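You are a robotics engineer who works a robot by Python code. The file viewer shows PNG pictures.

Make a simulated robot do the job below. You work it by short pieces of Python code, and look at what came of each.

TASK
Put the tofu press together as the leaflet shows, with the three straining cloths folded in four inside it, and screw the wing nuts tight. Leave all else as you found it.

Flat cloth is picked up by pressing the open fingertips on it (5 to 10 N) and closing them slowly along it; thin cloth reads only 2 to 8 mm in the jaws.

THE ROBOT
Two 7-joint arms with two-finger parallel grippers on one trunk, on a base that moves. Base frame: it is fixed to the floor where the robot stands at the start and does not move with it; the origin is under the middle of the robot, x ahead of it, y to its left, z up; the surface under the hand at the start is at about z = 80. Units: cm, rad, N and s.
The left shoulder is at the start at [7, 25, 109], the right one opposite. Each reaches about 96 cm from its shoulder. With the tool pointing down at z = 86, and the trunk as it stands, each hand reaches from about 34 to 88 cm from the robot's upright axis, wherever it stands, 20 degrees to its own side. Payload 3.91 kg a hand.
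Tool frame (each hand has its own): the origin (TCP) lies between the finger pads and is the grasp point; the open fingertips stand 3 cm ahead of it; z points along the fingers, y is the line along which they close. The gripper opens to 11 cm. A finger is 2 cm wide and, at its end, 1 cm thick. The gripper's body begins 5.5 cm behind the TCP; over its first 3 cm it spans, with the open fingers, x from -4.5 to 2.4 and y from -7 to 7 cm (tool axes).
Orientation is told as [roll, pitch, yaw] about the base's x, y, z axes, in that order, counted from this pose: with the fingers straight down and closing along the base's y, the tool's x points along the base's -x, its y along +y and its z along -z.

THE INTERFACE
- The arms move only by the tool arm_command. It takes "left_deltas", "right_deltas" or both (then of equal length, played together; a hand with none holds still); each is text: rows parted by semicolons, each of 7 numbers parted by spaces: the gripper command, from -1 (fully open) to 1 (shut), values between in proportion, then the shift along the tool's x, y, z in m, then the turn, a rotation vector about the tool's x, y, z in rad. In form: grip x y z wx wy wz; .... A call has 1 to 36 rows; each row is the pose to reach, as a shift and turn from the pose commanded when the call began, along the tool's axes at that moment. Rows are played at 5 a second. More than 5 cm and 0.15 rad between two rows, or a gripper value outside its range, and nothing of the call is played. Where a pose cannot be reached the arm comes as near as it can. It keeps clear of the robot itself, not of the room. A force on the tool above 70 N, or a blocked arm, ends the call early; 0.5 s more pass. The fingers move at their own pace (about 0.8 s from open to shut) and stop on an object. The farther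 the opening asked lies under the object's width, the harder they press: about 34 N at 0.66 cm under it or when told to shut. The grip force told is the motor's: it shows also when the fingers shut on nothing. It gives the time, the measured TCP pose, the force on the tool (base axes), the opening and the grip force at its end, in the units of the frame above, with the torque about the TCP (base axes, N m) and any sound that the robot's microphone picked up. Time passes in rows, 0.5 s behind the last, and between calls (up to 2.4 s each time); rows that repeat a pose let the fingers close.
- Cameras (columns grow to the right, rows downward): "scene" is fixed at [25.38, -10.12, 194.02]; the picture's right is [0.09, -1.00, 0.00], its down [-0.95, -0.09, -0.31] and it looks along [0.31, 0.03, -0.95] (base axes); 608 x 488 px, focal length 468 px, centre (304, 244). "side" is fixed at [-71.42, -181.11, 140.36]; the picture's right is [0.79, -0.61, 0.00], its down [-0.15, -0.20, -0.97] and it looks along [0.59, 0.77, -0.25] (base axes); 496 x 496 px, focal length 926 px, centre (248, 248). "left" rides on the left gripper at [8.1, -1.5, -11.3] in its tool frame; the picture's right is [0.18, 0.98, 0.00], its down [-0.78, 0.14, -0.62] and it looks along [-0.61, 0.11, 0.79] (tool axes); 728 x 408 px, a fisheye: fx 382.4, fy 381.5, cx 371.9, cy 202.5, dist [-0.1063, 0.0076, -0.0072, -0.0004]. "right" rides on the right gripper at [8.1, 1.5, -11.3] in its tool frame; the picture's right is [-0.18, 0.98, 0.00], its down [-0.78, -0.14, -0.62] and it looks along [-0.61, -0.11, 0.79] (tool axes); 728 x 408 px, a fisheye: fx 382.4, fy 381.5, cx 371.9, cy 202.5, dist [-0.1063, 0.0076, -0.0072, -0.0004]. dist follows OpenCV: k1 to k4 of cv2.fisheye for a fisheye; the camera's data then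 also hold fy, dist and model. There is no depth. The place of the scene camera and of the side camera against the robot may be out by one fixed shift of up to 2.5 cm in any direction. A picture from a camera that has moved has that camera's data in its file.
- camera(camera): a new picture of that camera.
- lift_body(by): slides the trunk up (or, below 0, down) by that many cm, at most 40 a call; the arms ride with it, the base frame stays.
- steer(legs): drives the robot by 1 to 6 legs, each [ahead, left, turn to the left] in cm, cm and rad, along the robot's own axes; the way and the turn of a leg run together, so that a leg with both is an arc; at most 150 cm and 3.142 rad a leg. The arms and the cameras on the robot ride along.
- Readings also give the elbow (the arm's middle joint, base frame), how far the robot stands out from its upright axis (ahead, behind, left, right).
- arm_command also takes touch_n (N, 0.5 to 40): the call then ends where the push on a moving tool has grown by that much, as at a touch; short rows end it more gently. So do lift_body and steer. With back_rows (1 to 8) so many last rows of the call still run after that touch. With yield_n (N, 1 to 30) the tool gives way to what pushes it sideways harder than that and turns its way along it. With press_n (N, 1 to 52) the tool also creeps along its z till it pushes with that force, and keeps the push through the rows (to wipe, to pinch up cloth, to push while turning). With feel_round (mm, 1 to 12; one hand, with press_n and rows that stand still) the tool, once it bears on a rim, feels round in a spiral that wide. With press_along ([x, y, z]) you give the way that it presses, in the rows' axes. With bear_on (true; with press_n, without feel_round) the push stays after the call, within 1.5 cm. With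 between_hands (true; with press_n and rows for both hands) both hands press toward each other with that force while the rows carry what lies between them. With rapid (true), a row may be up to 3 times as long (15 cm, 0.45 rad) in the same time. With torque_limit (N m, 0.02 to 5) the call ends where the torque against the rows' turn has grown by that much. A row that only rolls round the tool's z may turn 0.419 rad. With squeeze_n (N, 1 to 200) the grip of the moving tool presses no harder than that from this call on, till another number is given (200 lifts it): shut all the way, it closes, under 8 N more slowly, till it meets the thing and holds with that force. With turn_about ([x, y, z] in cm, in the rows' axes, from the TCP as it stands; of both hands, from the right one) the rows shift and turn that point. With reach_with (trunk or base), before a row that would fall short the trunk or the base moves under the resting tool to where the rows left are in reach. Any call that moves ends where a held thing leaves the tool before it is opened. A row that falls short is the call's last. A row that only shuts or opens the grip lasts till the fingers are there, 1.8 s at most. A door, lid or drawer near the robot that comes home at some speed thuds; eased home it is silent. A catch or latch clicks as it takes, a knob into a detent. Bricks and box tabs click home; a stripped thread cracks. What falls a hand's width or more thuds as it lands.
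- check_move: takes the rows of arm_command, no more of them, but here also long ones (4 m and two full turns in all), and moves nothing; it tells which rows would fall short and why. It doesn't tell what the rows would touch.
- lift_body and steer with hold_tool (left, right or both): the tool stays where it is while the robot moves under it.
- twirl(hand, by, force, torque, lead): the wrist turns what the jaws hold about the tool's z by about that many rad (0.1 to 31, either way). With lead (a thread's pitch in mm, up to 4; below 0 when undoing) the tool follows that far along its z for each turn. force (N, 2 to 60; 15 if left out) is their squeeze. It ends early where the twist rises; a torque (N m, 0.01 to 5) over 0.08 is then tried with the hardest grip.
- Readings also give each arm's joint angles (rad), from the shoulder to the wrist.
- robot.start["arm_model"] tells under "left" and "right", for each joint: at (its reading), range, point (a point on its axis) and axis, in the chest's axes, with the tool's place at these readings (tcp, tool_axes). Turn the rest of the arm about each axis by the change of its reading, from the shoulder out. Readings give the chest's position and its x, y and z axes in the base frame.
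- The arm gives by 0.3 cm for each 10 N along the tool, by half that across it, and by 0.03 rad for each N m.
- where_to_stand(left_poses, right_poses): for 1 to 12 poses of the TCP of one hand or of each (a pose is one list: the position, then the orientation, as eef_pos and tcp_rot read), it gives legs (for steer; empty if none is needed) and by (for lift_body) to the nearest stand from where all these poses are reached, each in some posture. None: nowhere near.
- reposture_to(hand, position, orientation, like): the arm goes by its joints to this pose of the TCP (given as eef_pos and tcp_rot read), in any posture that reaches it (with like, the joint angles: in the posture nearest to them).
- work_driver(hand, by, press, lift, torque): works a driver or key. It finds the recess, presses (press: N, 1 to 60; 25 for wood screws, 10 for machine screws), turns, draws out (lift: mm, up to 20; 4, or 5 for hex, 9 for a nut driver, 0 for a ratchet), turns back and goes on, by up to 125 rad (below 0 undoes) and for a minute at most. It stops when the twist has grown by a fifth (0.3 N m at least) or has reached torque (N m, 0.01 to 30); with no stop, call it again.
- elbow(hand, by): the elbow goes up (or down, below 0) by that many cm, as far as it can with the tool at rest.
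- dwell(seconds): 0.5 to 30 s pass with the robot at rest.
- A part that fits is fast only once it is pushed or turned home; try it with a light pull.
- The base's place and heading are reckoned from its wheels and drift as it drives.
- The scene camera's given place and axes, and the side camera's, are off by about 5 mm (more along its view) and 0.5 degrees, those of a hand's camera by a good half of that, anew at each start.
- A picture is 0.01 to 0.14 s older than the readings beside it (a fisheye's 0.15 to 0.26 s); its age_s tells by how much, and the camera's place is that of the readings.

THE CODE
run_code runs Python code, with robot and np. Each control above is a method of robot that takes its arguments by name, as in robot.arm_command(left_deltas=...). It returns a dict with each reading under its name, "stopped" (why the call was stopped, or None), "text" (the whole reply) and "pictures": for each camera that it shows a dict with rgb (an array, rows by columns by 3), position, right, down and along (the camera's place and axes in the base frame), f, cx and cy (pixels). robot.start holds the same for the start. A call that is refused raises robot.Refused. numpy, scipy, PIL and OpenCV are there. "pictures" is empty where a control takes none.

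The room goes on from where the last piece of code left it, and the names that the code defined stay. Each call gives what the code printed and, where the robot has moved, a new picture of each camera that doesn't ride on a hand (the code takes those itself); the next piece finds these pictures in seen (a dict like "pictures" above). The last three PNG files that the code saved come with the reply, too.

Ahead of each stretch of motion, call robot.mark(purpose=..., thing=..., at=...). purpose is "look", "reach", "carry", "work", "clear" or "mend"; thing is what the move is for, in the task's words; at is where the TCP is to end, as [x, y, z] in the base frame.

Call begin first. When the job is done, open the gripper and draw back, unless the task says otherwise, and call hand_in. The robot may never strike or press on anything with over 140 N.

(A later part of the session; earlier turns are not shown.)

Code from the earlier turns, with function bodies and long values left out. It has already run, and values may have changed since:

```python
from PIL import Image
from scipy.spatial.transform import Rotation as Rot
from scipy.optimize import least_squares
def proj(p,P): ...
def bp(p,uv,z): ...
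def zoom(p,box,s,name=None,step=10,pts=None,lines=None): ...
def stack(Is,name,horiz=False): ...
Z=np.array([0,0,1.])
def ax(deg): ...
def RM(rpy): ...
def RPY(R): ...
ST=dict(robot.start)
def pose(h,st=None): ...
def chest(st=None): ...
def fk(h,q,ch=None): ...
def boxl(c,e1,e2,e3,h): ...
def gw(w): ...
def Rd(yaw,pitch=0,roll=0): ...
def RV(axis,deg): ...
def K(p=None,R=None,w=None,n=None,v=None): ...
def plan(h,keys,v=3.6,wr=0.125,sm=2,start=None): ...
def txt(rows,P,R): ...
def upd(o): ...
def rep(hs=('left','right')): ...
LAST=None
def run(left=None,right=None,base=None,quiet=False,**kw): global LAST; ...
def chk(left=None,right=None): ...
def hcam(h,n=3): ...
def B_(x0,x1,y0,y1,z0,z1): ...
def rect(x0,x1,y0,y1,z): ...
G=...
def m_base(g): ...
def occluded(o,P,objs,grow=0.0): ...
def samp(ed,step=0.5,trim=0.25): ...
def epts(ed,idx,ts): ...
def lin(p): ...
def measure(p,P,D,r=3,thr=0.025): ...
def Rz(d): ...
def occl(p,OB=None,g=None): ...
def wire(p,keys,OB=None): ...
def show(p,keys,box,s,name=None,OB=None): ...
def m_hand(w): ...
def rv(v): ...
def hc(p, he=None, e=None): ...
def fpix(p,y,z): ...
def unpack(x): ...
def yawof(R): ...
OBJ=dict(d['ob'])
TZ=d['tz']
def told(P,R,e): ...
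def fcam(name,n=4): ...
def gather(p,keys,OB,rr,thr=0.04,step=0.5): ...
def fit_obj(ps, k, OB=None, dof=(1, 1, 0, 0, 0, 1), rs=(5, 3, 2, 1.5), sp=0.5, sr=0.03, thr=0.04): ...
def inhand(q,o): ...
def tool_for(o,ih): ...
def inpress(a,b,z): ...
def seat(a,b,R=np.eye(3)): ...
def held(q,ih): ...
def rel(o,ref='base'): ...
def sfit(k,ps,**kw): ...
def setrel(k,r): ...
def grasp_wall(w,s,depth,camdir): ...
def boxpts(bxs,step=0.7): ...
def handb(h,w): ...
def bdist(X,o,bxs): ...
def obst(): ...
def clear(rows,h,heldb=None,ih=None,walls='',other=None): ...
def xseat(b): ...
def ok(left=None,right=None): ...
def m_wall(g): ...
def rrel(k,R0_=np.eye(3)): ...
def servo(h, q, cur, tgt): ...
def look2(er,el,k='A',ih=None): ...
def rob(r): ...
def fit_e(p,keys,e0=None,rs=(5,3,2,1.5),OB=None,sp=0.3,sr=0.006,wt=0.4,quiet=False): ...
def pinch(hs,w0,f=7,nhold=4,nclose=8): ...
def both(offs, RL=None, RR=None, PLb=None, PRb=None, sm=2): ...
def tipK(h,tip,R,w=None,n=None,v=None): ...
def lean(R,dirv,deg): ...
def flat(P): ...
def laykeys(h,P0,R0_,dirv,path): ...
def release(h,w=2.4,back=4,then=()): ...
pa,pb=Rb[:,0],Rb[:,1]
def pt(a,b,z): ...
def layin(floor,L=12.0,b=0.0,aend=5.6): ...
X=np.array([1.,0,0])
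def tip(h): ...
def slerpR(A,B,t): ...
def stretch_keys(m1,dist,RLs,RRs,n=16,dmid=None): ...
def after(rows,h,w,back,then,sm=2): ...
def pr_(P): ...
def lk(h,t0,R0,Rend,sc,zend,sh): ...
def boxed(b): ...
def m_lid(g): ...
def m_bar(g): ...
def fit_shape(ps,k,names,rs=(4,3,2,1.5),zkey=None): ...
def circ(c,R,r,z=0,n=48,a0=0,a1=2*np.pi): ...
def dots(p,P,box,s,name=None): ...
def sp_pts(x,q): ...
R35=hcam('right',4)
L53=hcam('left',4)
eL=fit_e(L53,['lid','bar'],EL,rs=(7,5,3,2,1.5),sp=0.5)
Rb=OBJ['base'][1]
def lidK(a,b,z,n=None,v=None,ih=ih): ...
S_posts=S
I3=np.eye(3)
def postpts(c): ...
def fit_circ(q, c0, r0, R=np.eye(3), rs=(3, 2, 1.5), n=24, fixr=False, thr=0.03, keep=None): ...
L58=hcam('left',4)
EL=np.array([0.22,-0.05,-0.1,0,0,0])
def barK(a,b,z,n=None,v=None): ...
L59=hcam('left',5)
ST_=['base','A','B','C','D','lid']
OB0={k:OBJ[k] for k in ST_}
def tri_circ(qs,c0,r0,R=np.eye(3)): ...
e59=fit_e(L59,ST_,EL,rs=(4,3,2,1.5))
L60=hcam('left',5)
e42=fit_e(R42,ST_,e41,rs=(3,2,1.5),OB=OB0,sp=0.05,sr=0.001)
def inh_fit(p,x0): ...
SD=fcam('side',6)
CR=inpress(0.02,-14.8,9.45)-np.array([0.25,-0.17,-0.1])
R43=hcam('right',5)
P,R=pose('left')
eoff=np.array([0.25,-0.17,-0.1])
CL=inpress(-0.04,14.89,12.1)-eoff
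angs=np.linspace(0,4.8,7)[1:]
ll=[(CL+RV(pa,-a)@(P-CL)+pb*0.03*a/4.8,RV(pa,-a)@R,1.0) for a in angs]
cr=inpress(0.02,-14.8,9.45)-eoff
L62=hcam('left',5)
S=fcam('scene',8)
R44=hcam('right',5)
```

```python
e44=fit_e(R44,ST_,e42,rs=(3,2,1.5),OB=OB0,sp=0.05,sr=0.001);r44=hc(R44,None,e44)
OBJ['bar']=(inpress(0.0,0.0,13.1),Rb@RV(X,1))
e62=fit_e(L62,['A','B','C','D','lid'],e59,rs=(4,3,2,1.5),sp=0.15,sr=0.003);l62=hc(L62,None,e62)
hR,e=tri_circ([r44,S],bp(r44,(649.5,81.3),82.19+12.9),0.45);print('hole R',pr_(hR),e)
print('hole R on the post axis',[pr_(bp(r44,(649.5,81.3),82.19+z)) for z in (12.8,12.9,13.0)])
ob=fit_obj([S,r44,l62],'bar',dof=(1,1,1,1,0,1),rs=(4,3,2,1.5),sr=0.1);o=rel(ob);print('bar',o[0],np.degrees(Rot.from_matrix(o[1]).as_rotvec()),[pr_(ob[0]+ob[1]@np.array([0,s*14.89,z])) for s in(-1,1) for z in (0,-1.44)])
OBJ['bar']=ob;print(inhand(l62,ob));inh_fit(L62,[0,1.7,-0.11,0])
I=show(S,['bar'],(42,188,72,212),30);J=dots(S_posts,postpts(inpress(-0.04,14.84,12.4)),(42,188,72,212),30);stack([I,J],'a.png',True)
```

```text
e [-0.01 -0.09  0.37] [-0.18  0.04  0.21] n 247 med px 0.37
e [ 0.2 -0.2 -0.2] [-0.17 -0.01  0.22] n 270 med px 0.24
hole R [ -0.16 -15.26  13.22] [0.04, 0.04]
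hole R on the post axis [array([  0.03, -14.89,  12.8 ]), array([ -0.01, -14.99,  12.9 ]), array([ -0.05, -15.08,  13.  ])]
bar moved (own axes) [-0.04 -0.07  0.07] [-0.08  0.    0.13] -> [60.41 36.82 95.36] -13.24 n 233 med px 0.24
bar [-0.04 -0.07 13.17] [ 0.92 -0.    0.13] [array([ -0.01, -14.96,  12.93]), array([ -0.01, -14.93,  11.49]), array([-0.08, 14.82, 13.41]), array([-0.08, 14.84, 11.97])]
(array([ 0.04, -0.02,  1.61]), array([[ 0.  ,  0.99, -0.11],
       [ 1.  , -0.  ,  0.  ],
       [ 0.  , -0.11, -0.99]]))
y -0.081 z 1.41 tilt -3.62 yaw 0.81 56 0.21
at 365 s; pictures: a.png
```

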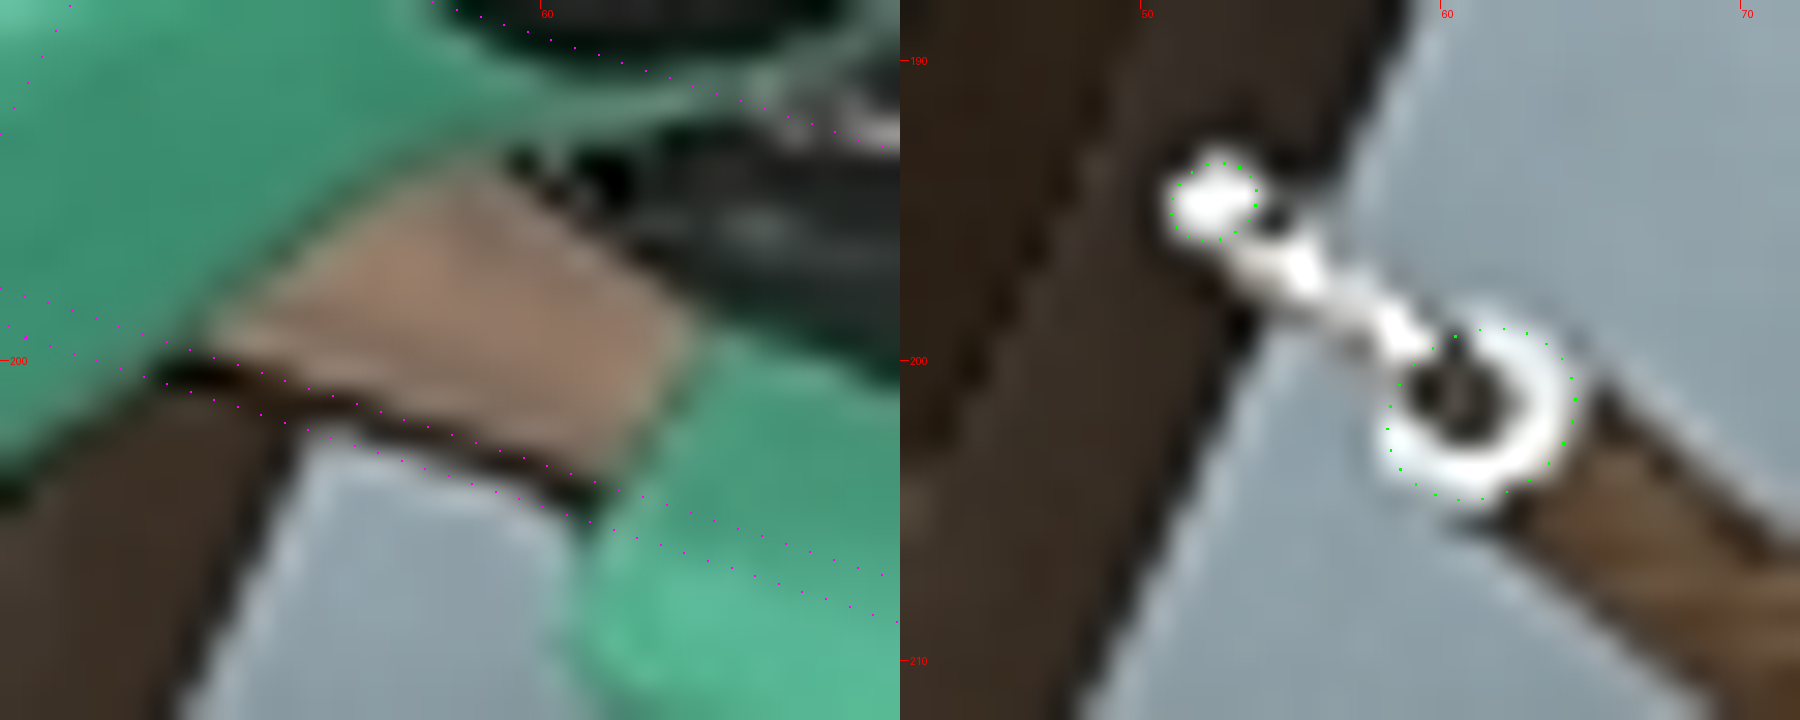

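```python
P,R=pose('left');CR=inpress(0.0,-14.9,12.2)-eoff
ll=[(CR+RV(pa,-a)@(P-CR)+pb*0.03,RV(pa,-a)@R,1.0) for a in (0.35,0.7,1.05,1.35)]
robot.mark(purpose='carry',thing='cross bar',at=[float(v) for v in ll[-1][0]])
run(left=ll+[ll[-1]],touch_n=10)
print(LAST.get('left_mean force'),Rb.T@np.array(ST['left_force']),Rb.T@np.array(ST['left_torque']))
print(Rb.T@(pose('left')[0]-P),np.degrees(Rb.T@Rot.from_matrix(pose('left')[1]@R.T).as_rotvec()))
L63=hcam('left',5);S=fcam('scene',8);R45=hcam('right',5)
inh_fit(L63,[0,1.7,-0.11,0])
zoom(R45,(540,0,728,160),6,'a.png',10);zoom(S,(30,150,220,310),5,'b.png',0)
```

```text
["left joints allow a turn about the tool's z of: [1.92, -4.014]"]
t 365.9 rows 5
left p [60.25 37.25 96.78] rpy [   0.    -6.5 -103.5] F [1.0, 0.0, -0.9] T [0.02, 0.08, 0.02] w 3.11 gf 34.0 q [ 2.15  1.39 -1.98  2.19  1.83 -1.58 -1.01]
None [ 0.97  0.23 -0.9 ] [0.   0.08 0.02]
[-0.03  0.13 -0.38] [-1.32  0.    0.  ]
y -0.079 z 1.39 tilt -3.02 yaw 0.95 55 0.24
at 366 s; pictures: scene, side, a.png, b.png
```

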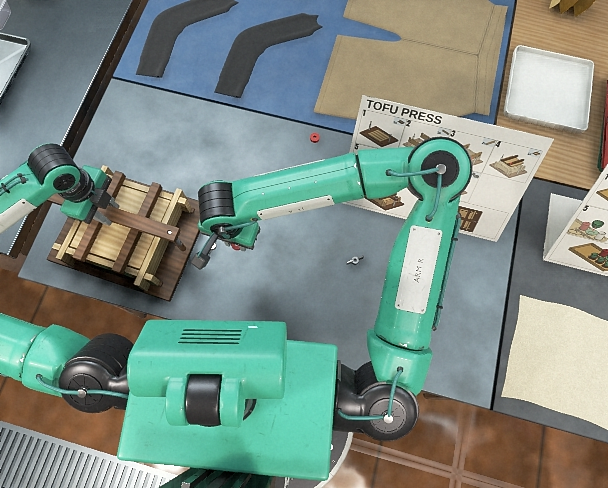

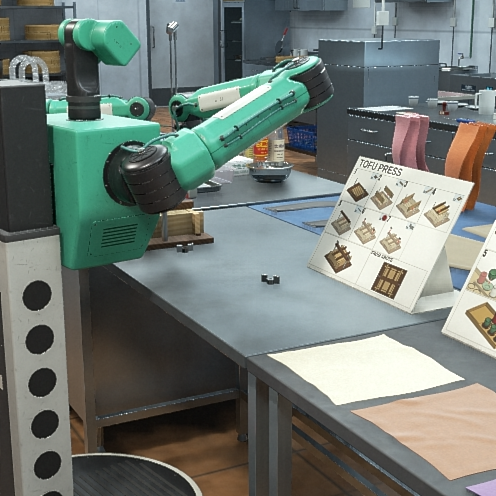

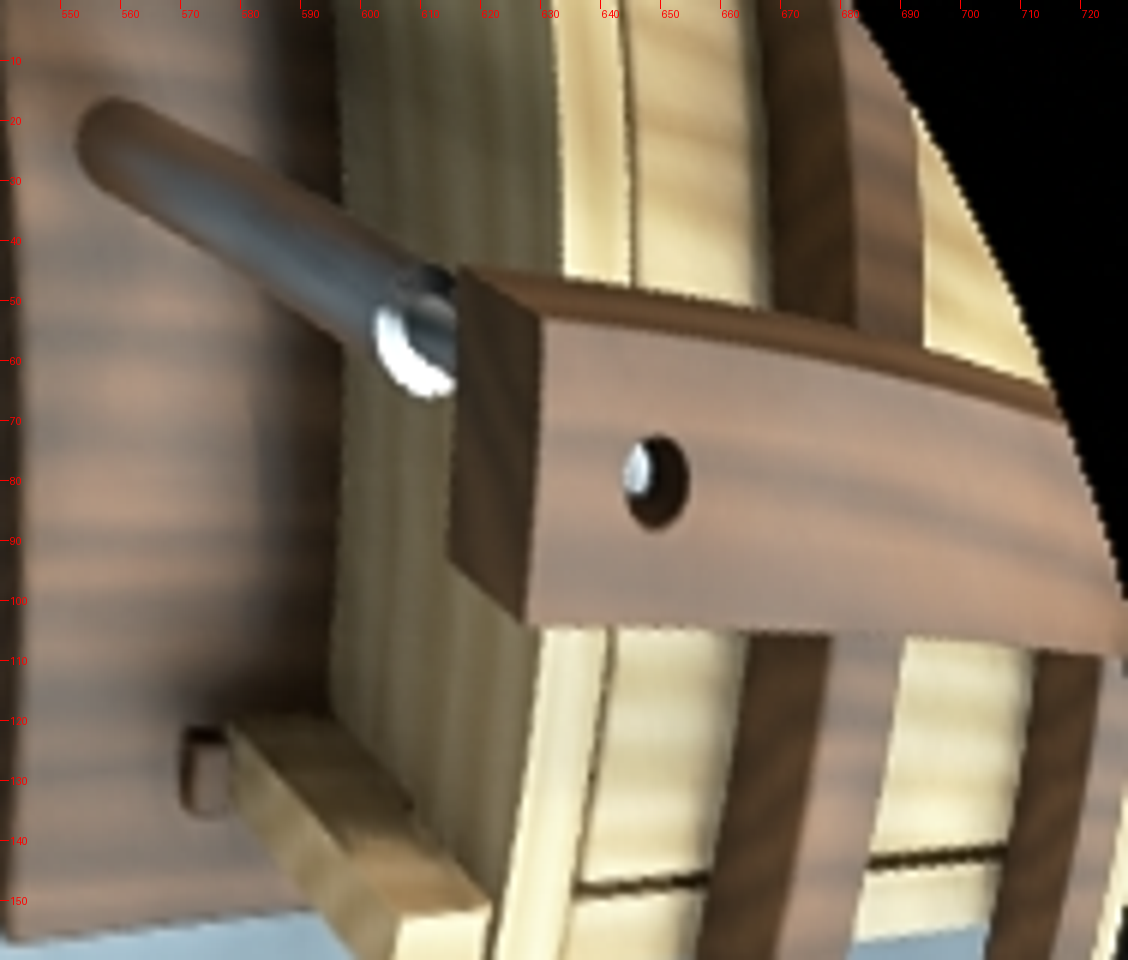

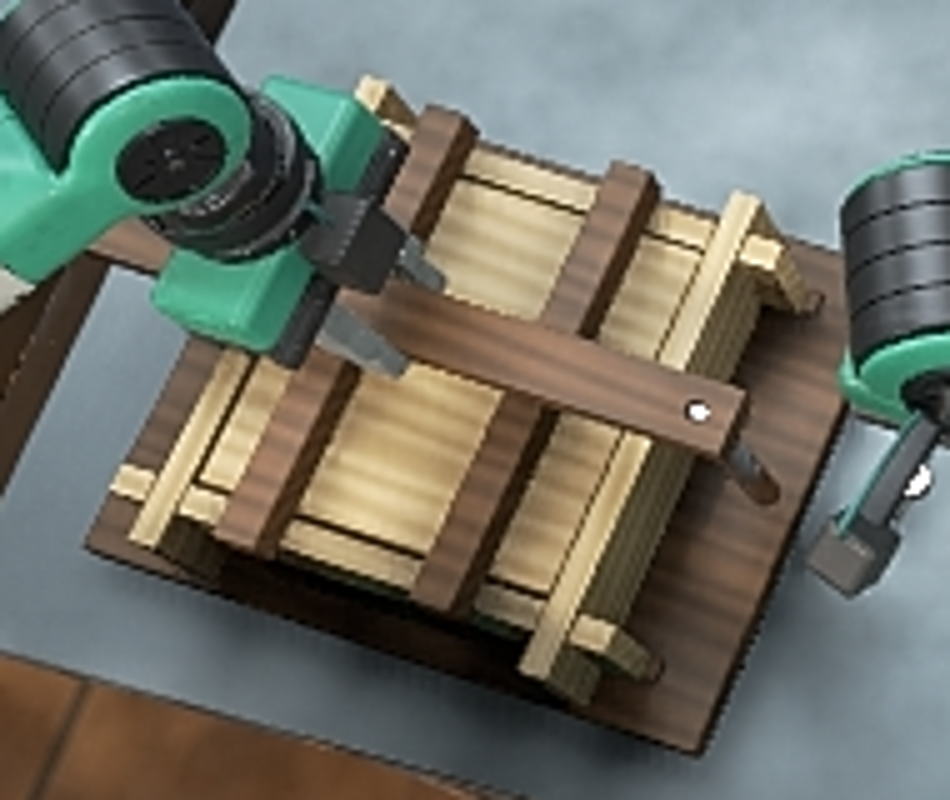

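```python
P,R=pose('left');P1=P-pb*0.02;R1=RV(pa,0.2)@R
ll=[(P1-Z*d,R1,1.0) for d in (0.25,0.6,1.0,1.4,1.8,2.2,2.55,2.85,3.1,3.3,3.5,3.7)]
robot.mark(purpose='carry',thing='cross bar',at=[float(v) for v in P1-Z*3.1])
run(left=ll,touch_n=8)
print(Rb.T@np.array(ST['left_force']),Rb.T@np.array(ST['left_torque']))
print(Rb.T@(pose('left')[0]-P))
L64=hcam('left',5);S=fcam('scene',8);R46=hcam('right',5)
inh_fit(L64,[0,1.7,-0.11,0])
zoom(R46,(540,0,728,160),6,'a.png',10);zoom(S,(30,150,220,310),5,'b.png',0)
```

```text
STOPPED: stopped in row 7 (left hand): the force on the tool changed by as much as was asked; the commanded pose now lies on the row's line, as far along as the tool got
["left joints allow a turn about the tool's z of: [1.92, -4.014]", "stopped in row 7 (left hand): the force on the tool changed by as much as was asked; the commanded pose now lies on the row's line, as far along as the tool got"]
t 367.8 rows 12
left p [60.26 37.22 95.02] rpy [   0.    -6.5 -103.6] F [1.5, 0.0, -1.2] T [0.05, 0.1, 0.08] w 3.11 gf 34.0 q [ 2.1   1.39 -1.99  2.2   1.8  -1.54 -1.01]
[ 1.46  0.35 -1.2 ] [0.03 0.11 0.08]
[ 0.02 -0.03 -1.76]
y -0.054 z 1.41 tilt -2.56 yaw 1.01 52 0.19
at 368 s; pictures: scene, side, a.png, b.png
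```

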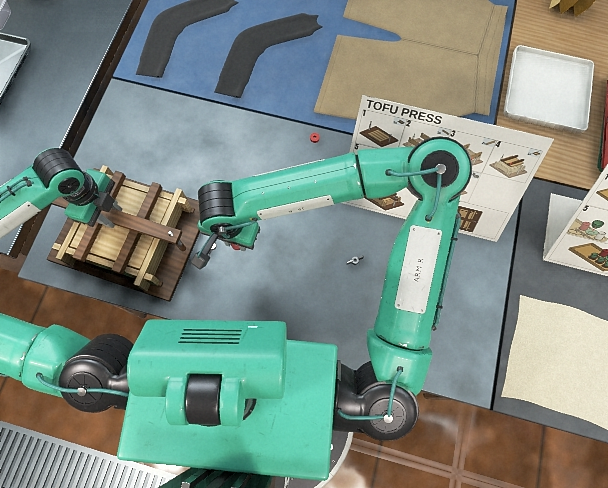

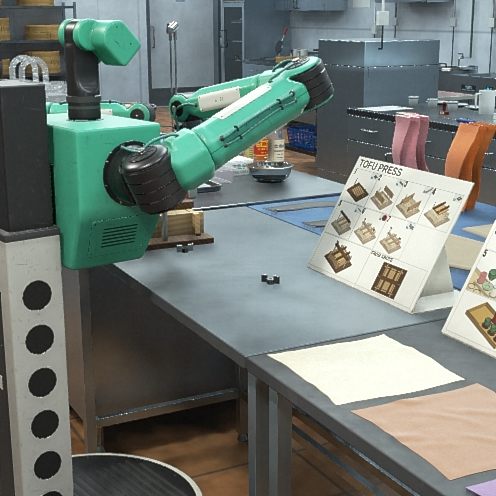

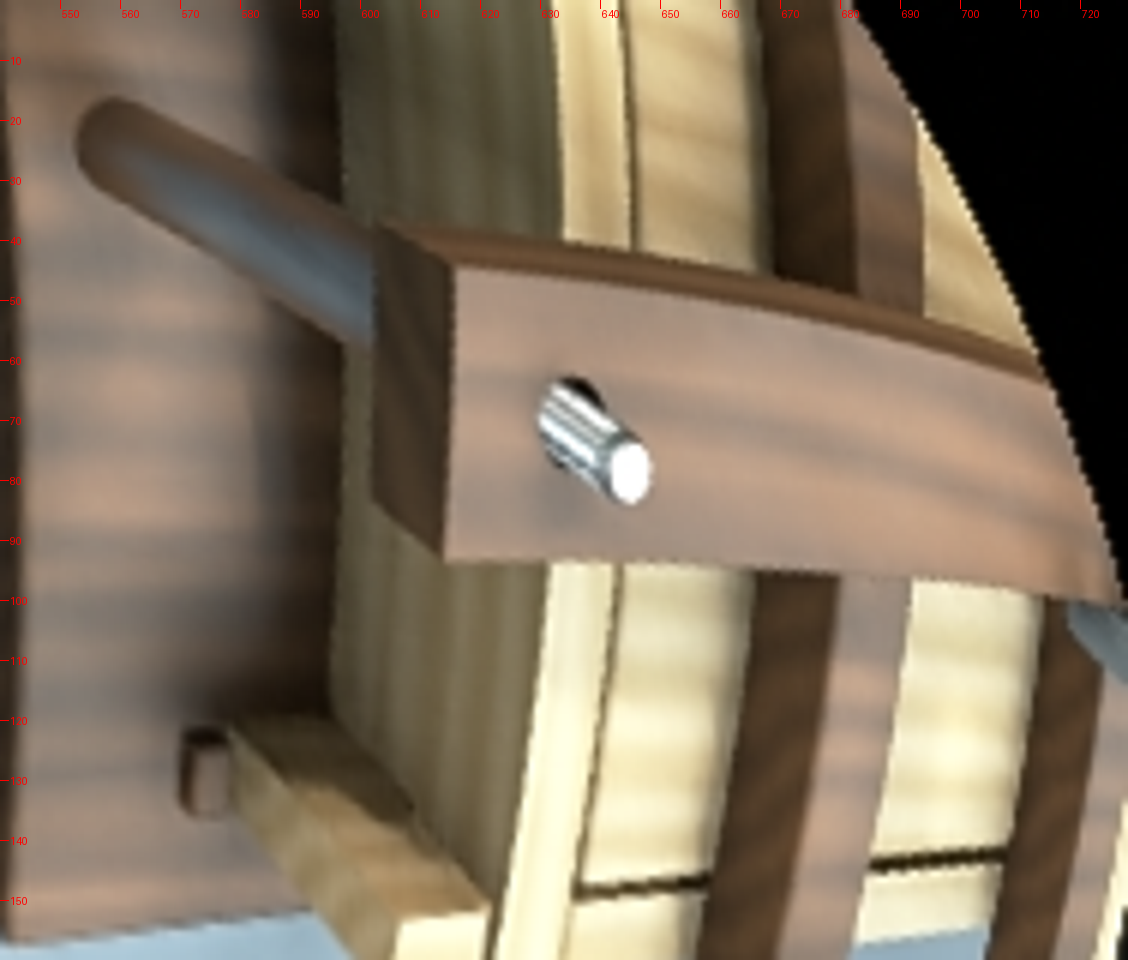

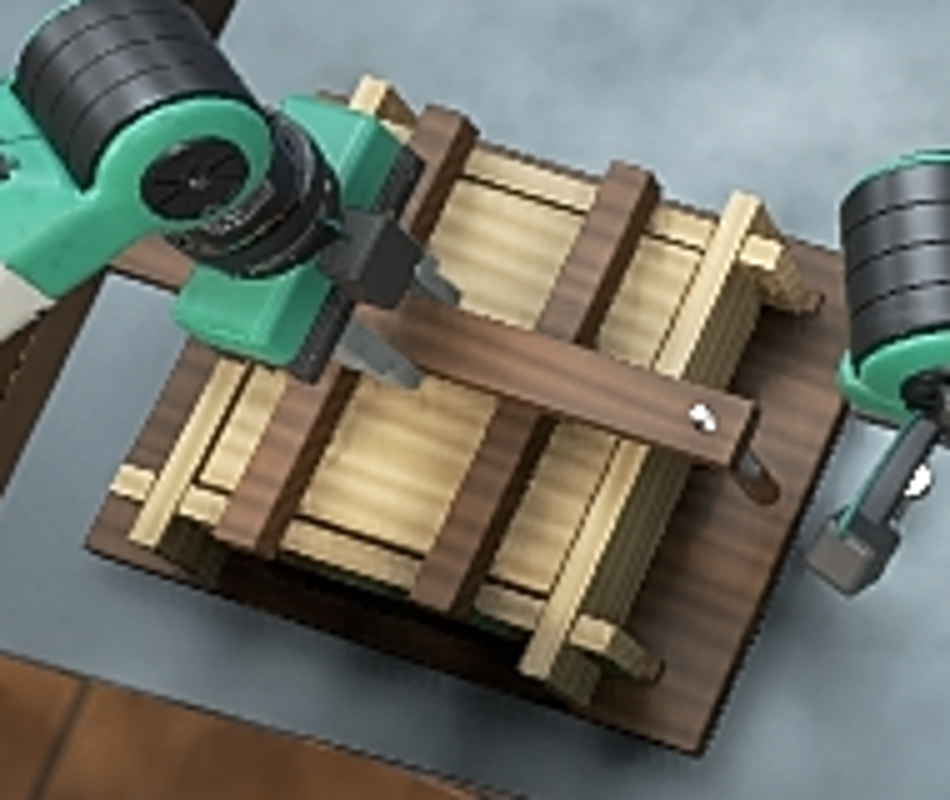

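```python
P,R=pose('left');P1=P+pa*0.07-pb*0.04;R1=RV(Z,0.08)@R
ll=[(P1-Z*d,R1,1.0) for d in (0.0,0.1,0.25,0.45,0.7,0.95,1.15,1.35,1.55,1.75,1.95)]
robot.mark(purpose='carry',thing='cross bar',at=[float(v) for v in P1-Z*1.35])
run(left=ll,touch_n=8)
print(Rb.T@np.array(ST['left_force']),Rb.T@np.array(ST['left_torque']))
print(Rb.T@(pose('left')[0]-P))
L64=hcam('left',5);S=fcam('scene',8);R46=hcam('right',5)
inh_fit(L64,[0,1.7,-0.11,0])
zoom(R46,(540,0,728,160),6,'a.png',10);zoom(S,(30,150,220,310),5,'b.png',0)
```

```text
STOPPED: stopped in row 11 (left hand): the force on the tool changed by as much as was asked; the commanded pose now lies on the row's line, as far along as the tool got
["left joints allow a turn about the tool's z of: [1.92, -4.014]", "stopped in row 11 (left hand): the force on the tool changed by as much as was asked; the commanded pose now lies on the row's line, as far along as the tool got"]
t 370.6 rows 11
left p [60.32 37.21 93.65] rpy [  -0.1   -6.2 -103.4] F [0.9, 0.9, 0.9] T [-0.01, 0.02, -0.03] w 3.11 gf 34.7 q [ 2.07  1.39 -1.99  2.2   1.77 -1.52 -1.01]
[0.67 1.08 0.9 ] [-0.01  0.02 -0.03]
[ 0.06  0.   -1.37]
y 0.075 z 2.03 tilt -10.00 yaw -0.66 49 0.19
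at 371 s; pictures: scene, side, a.png, b.png
```

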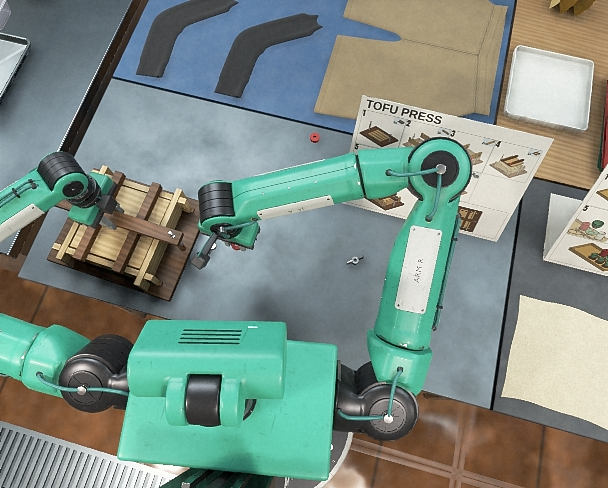

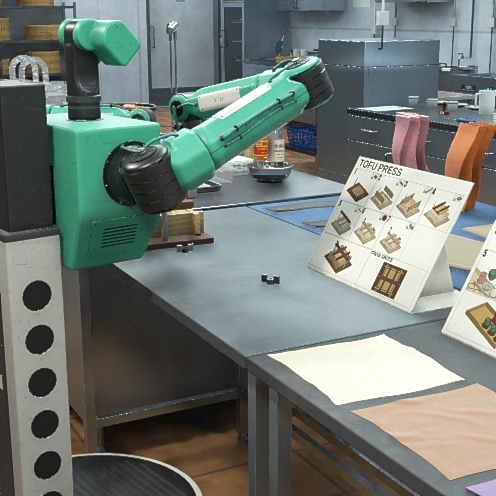

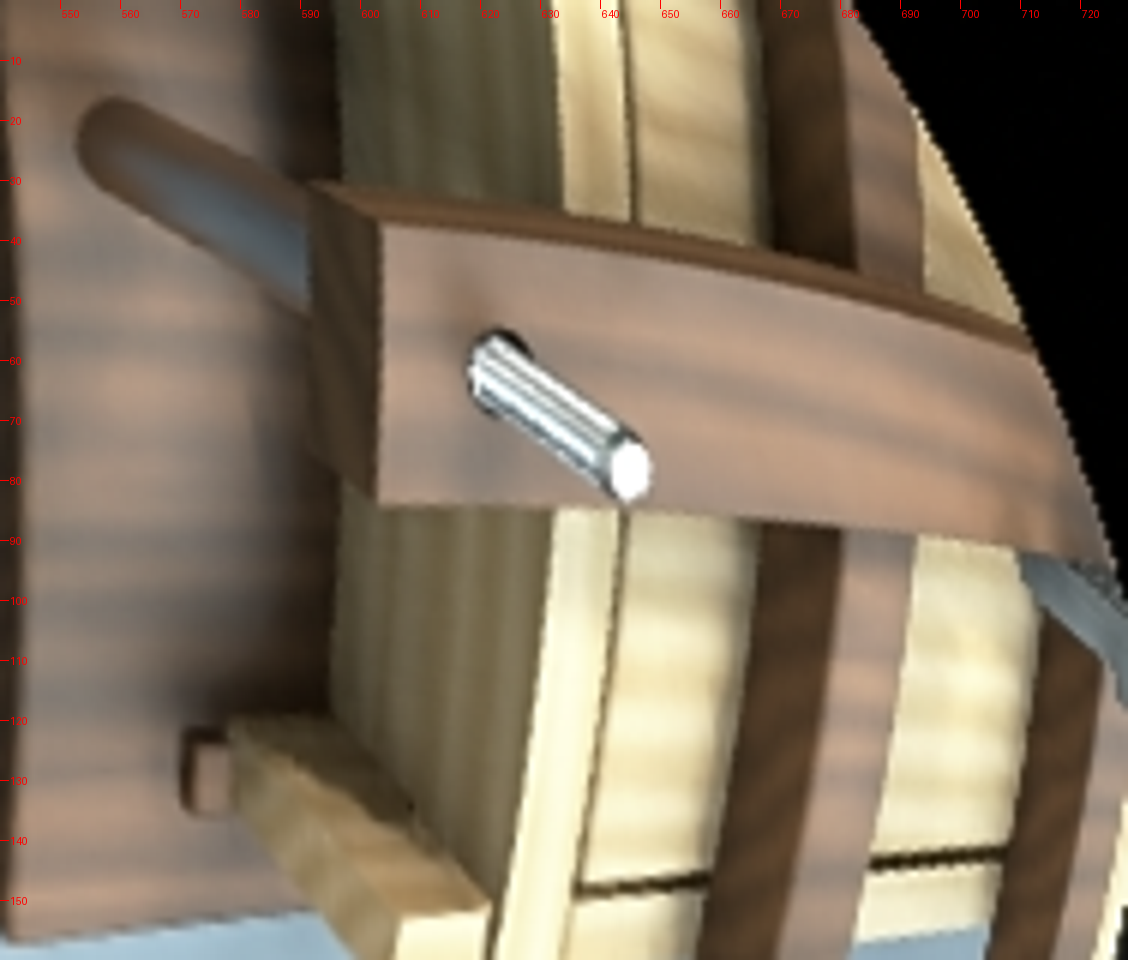

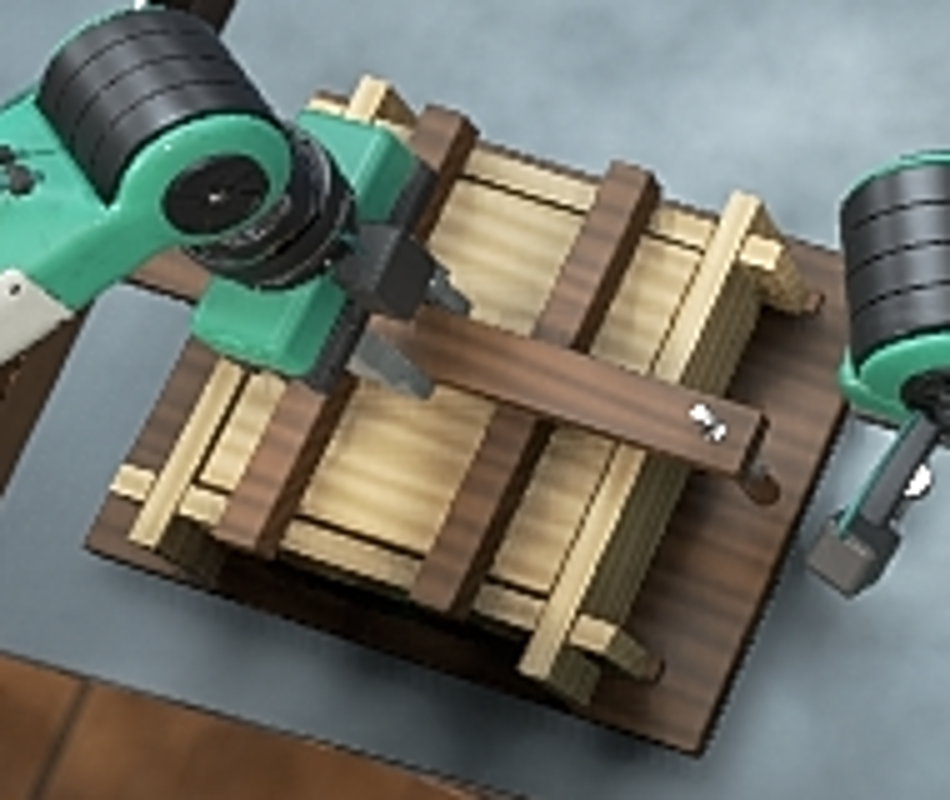

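```python
def sp_inhand(p,z0=2.2):
    q=hc(p,None,None);lin(q);P,R=q['tcp'];x=np.array([0,0,z0,1.3,0.44])
    def pts(x):
        c=P+R@x[:3];L=[circ(c,R,x[3],0,16,-0.9,0.9),circ(c,R,x[3],0,16,np.pi-0.9,np.pi+0.9),circ(c,R,x[4],0,24),circ(c,R,x[3],1.0,16,-0.9,0.9)]
        return np.vstack([l[0] for l in L]),np.vstack([l[1] for l in L])
    for rr in (6,4,3,2,1.5):
        A,D=pts(x);m,n,k=measure(q,A,D,rr,0.03)
        s=least_squares(lambda x:np.r_[((proj(q,pts(x)[0][k])-m[k])*n[k]).sum(1)/0.4,(x[2]-z0)/0.01],x,loss='soft_l1');x=s.x
    print('spacer in hand',np.round(x,3),k.sum(),round(float(np.median(abs(s.fun))*.4),2));return x,dots(q,pts(x)[0],(320,105,420,200),9)
x1,I=sp_inhand(R35);x1,I=sp_inhand(R46);I.save('a.png')
l53=hc(L53,None,eL);c,r,n,m=fit_circ(l53,np.array([92.31,-8.11,TZ+1.0]),1.3);sp2=fit_circ(l53,c,0.44)[0];print('spacer 2',c,r,sp2)
TR=inpress(0.03,-14.9,12.35);TL=inpress(-0.05,14.88,12.35)
ER=np.array([0.0,-0.09,0.36,0,0,0]);RS=Rd(-13.4)
def sp_tool(tipP,dz,R,xi,e): return tipP+Z*dz-R@np.array([xi[0],xi[1],xi[2]+1.0])-e[:3]
Ph=sp_tool(TR,3.0,RS,x1,ER);print(Ph)
P,R=pose('left')
ll=[(P,R,gw(5.0))]*2+plan('left',[K(P+Z*5+pa*0.5,n=2.3),K([76,38,101],Rd(-101),5,n=5),K([86,30,101],Rd(-101),5,n=4)],start=(P,R,gw(5.0)))
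rr=plan('right',[K(n=6),K(Ph+Z*1.2-pb*3,RS,n=5),K(Ph,RS,n=2.5)],sm=3)
clear(ll,'left',walls='ABCD',other=rr);assert ok(ll,rr)
robot.mark(purpose='carry',thing='red spacer',at=[float(v) for v in Ph-Z*5.6])
run(left=ll,right=rr)
R47=hcam('right',5);L65=hcam('left',4);S=fcam('scene',6)
Image.fromarray(np.asarray(R47['rgb']).astype(np.uint8)).resize((1456,816),Image.BICUBIC).save('b.png')
Image.fromarray(np.asarray(L65['rgb']).astype(np.uint8)).resize((1456,816),Image.BICUBIC).save('c.png')
```

```text
spacer in hand [-0.03 -0.04  2.2   1.28  0.45] 72 0.16
spacer in hand [-0.02 -0.03  2.2   1.28  0.46] 65 0.19
spacer 2 [92.31 -7.99 81.28] 1.2984853886615983 [92.34 -8.02 81.28]
[ 57.04  22.49 100.38]
{}
["left joints allow a turn about the tool's z of: [1.745, -4.363]", "right joints allow a turn about the tool's z of: [2.269, -1.745]"]
t 374.6 rows 17
left p [ 86.02  29.99 100.93] rpy [  -0.3   -0.2 -100.9] F [0.6, -0.1, -0.3] T [0.02, 0.1, 0.01] w 5.02 gf 0.1 q [ 1.96  0.71 -1.9   1.38  1.87 -1.56 -1.14]
right p [ 57.    22.53 100.4 ] rpy [  0.   -0.2 -13.4] F [0.5, -0.2, 0.3] T [0.03, 0.07, 0.0] w 2.47 gf 33.9 q [ 2.   -0.22 -1.65  1.55 -1.15  1.41 -1.19]
at 375 s; pictures: scene, side, a.png, b.png, c.png
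```

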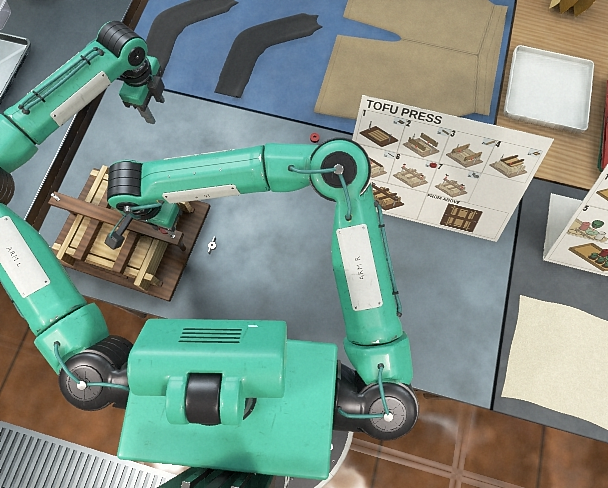

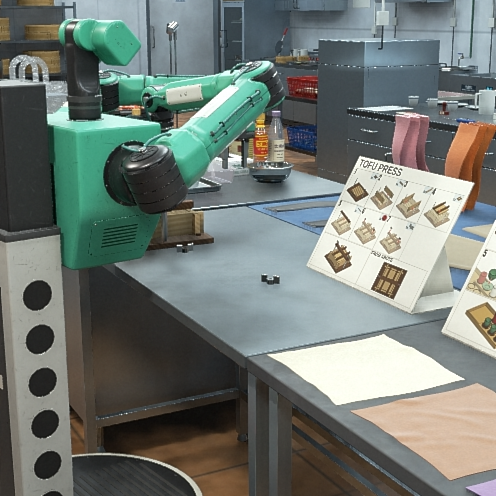

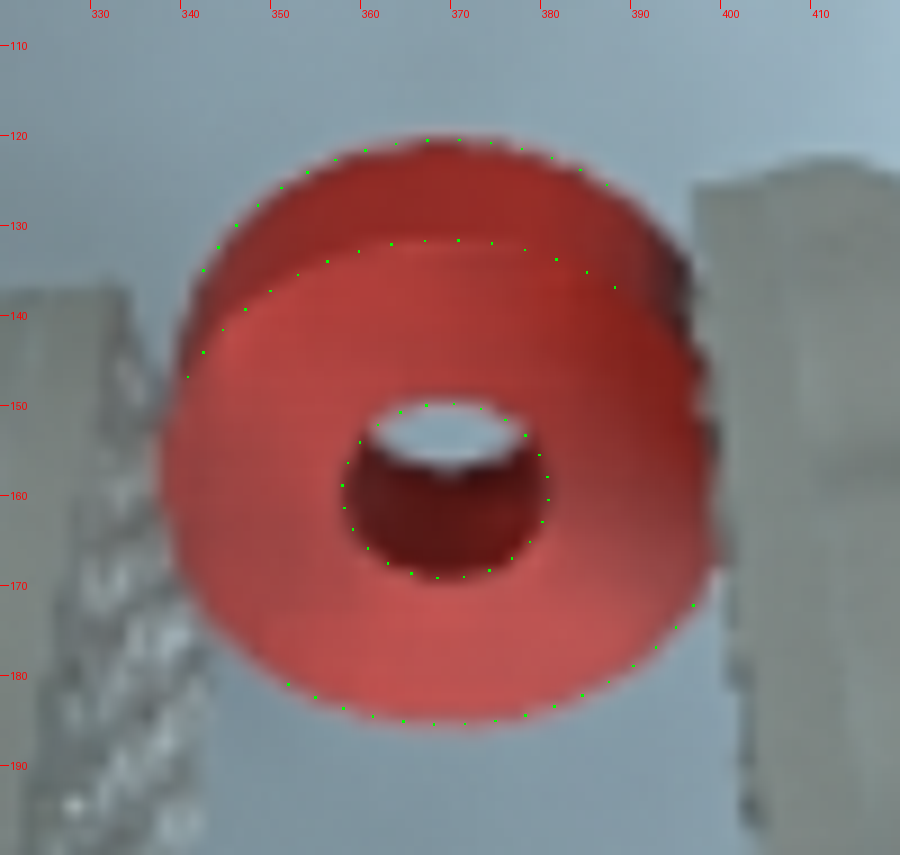

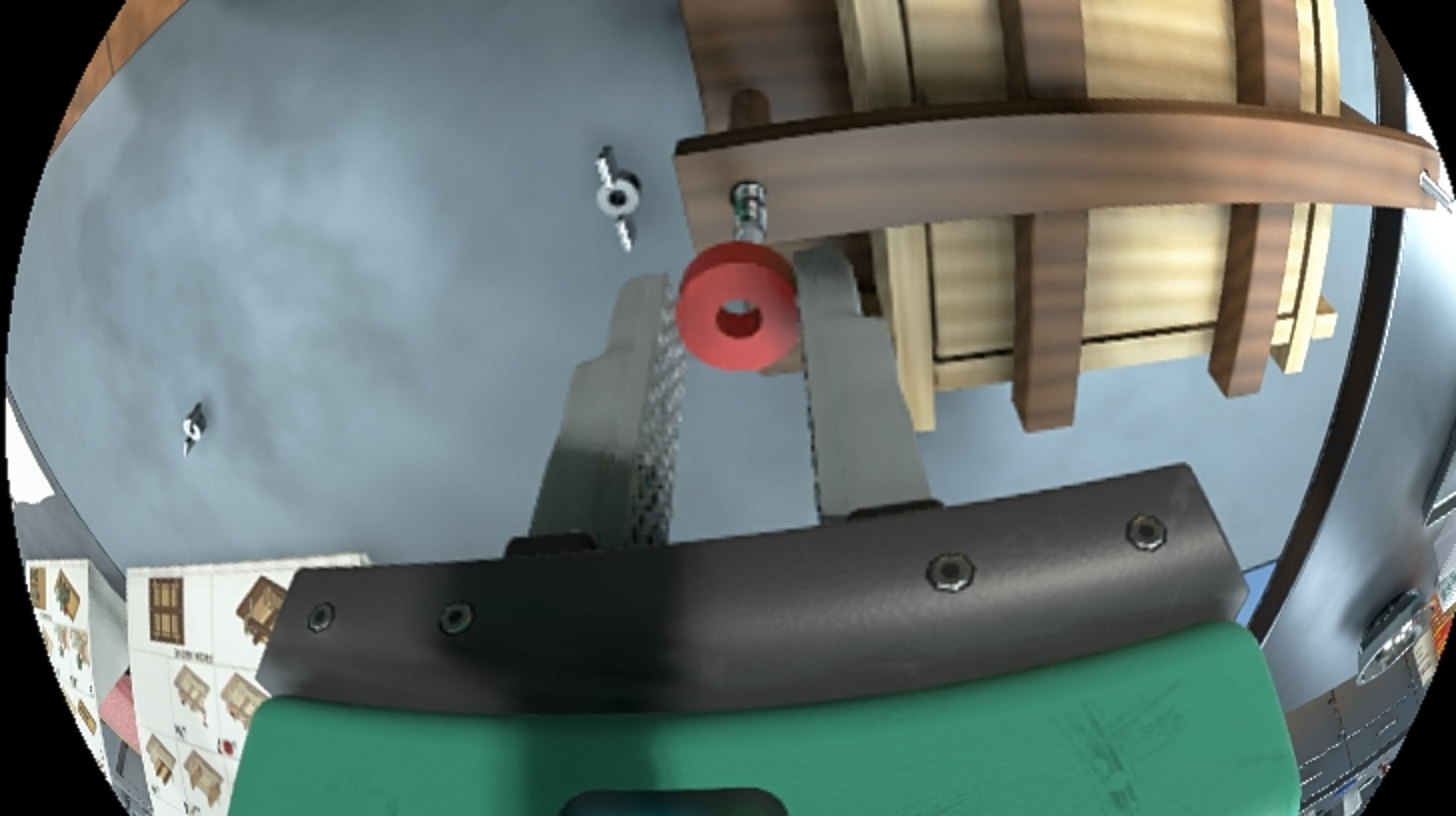

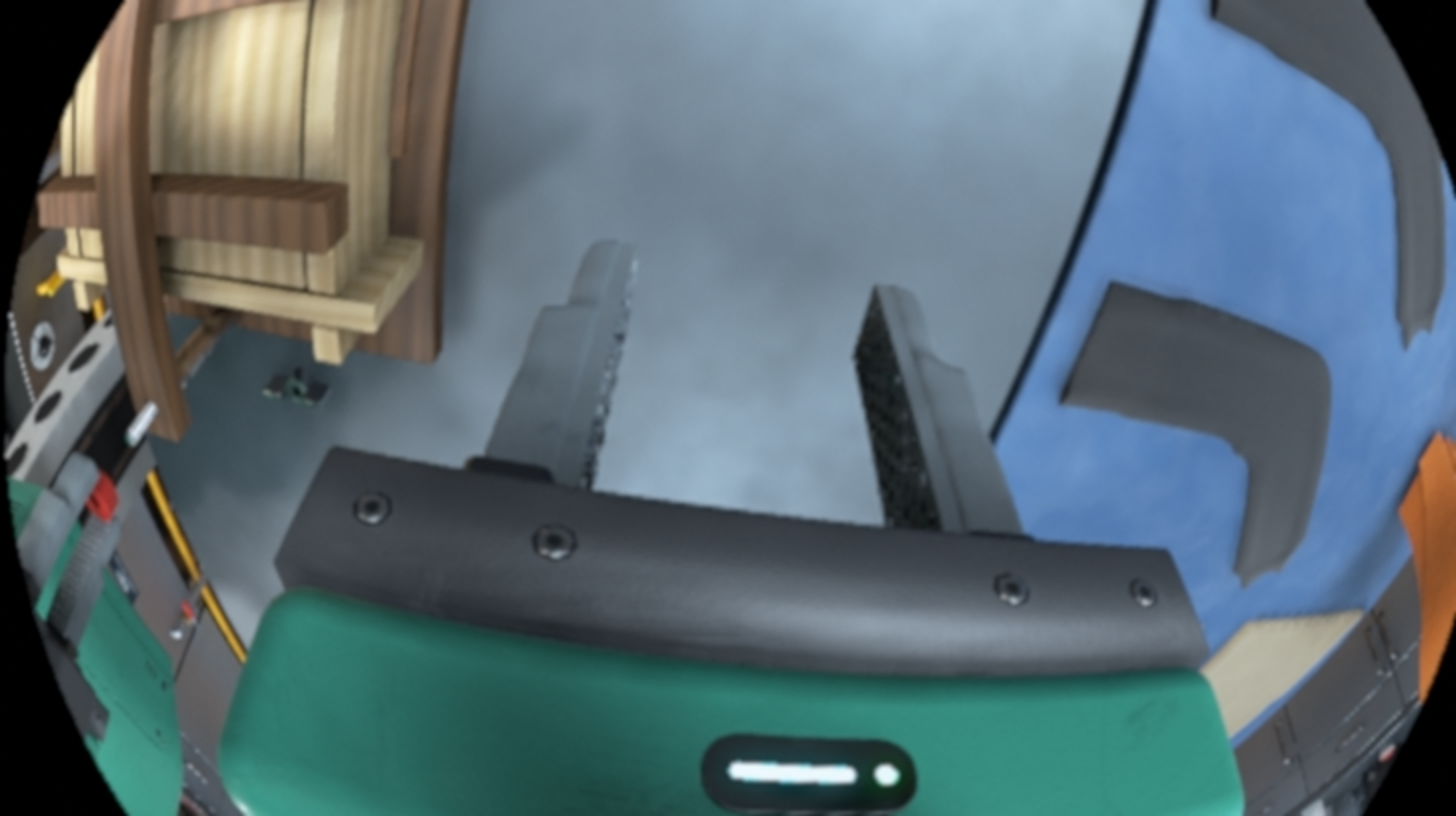

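```python
OBJ['bar']=(inpress(0,0,9.72),Rb);ALL=ST_+['bar']
e47=fit_e(R47,ST_,ER,rs=(5,3,2,1.5));r47=hc(R47,None,e47)
e65=fit_e(L65,ST_,EL,rs=(5,3,2,1.5));l65=hc(L65,None,e65)
sfit('bar',[r47,l65,S],dof=(1,1,1,1,0,1),rs=(3,2,1.5));o=rel(OBJ['bar']);print(o[0],np.degrees(Rot.from_matrix(o[1]).as_rotvec()))
sfit('lid',[r47,l65,S],dof=(1,1,1,0,0,1),rs=(3,2,1.5));o=rel(OBJ['lid']);print(o[0],np.degrees(Rot.from_matrix(o[1]).as_rotvec()))
e47=fit_e(R47,ALL,e47,rs=(3,2,1.5));r47=hc(R47,None,e47)
P,R=r47['tcp'];cb_=P+R@np.array([x1[0],x1[1],3.2]);print('spacer bottom',pr_(cb_))
def thr_pts(c): return np.vstack([circ(c,I3,0.3,0,16)[0],circ(c,I3,0.38,-0.1,16)[0],circ(c,I3,0.45,-2.63,24)[0]])
dots(r47,thr_pts(TR),(350,80,400,130),18,'a.png');show(r47,ALL,(300,0,728,230),3.4,'b.png')
```

```text
e [-0.05 -0.26  0.39] [-0.3  0.2  0.1] n 395 med px 0.32
e [-0.23 -0.18 -0.38] [ 0.32 -0.11  0.06] n 212 med px 0.4
bar moved (own axes) [ 0.05  0.03 -0.03] [-0.09  0.    0.1 ] -> [60.52 36.89 91.88] -13.26 n 356 med px 0.34
[0.05 0.03 9.69] [-0.09  0.    0.1 ]
lid moved (own axes) [ 0.12  0.04 -0.11] [ 0.    0.   -0.07] -> [60.48 36.76 88.32] -13.15 n 598 med px 0.25
[ 0.04 -0.11  6.14] [-0.25  0.15  0.21]
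e [-0.05 -0.23  0.38] [-0.42  0.13  0.06] n 520 med px 0.27
spacer bottom [ -0.02 -15.04  15.39]
at 375 s; pictures: a.png, b.png
```

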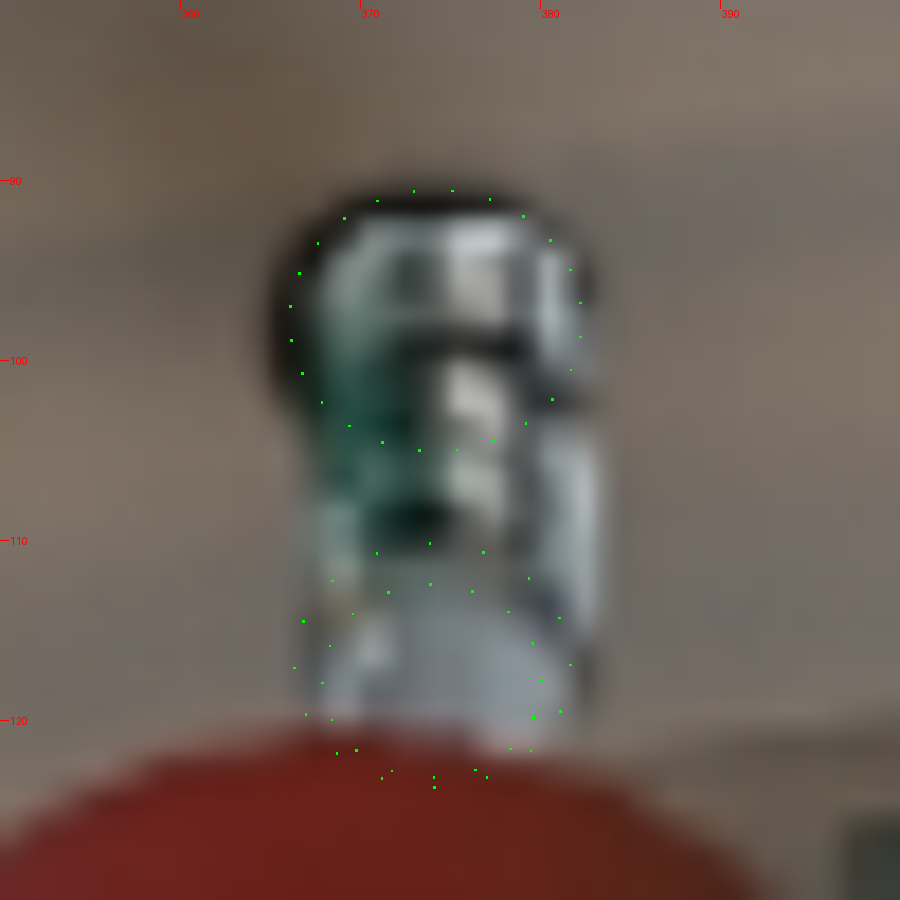

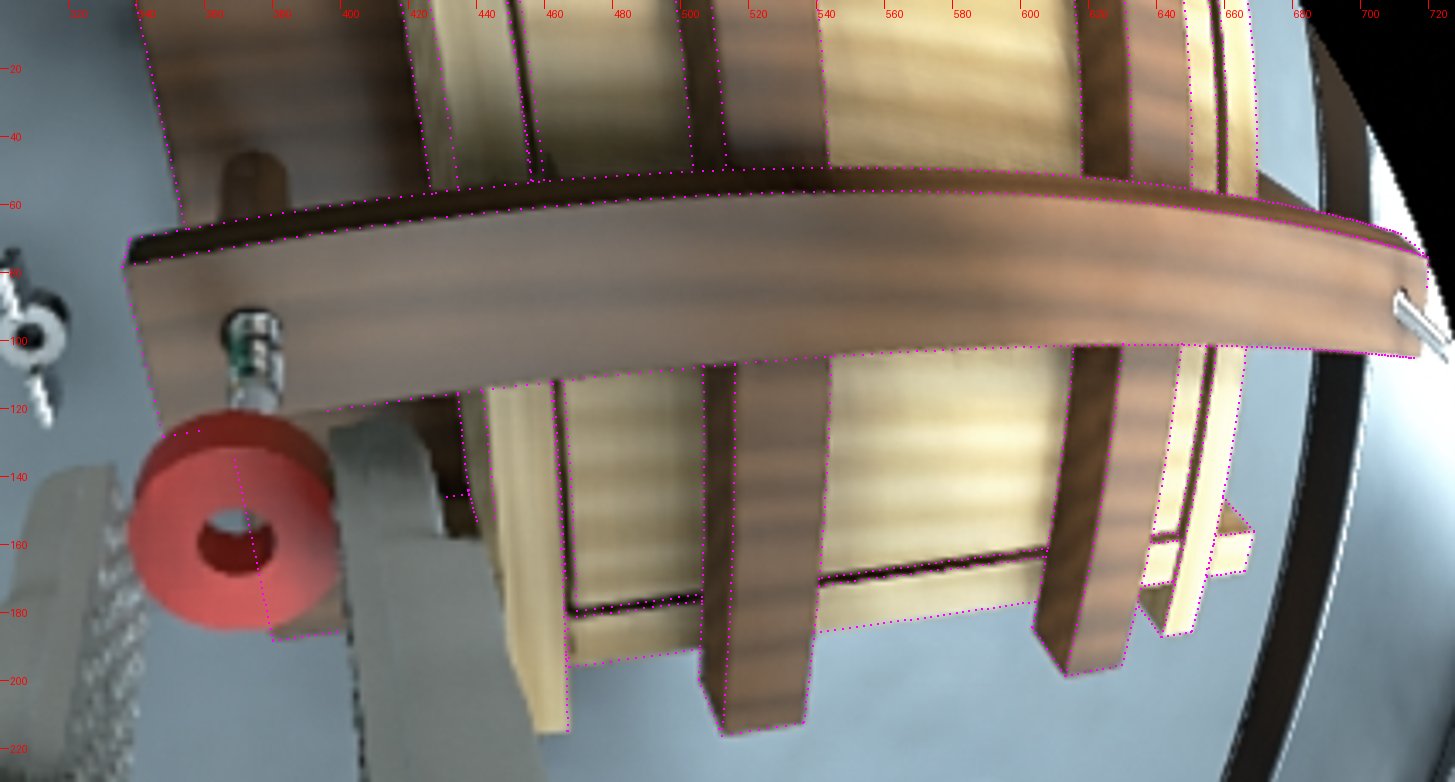

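```python
TR=inpress(0.06,-14.85,12.35)
P,R=pose('right');d=TR-cb_;P1=P+d+Z*0.45
run(right=plan('right',[K(P1,R,n=2)],sm=2))
R48=hcam('right',5);e48=fit_e(R48,ALL,e47,rs=(3,2,1.5),sp=0.1,sr=0.002);r48=hc(R48,None,e48)
x1,_=sp_inhand(R48)
P,R=r48['tcp'];cb_=P+R@np.array([x1[0],x1[1],3.2]);print('spacer bottom',pr_(cb_))
dots(r48,thr_pts(TR),(345,100,400,165),16,'a.png')
```

```text
["right joints allow a turn about the tool's z of: [2.269, -1.745]"]
t 375.9 rows 4
right p [57.11 22.63 97.76] rpy [  0.   -0.2 -13.4] F [0.4, -0.4, 0.1] T [0.06, 0.05, 0.0] w 2.47 gf 34.3 q [ 1.97 -0.23 -1.69  1.56 -1.18  1.38 -1.18]
e [-0.1  -0.    0.38] [-0.36  0.11  0.07] n 482 med px 0.28
spacer in hand [ 0.01 -0.05  2.2   1.28  0.46] 67 0.2
spacer bottom [ -0.06 -14.73  12.75]
at 376 s; pictures: scene, side, a.png
```

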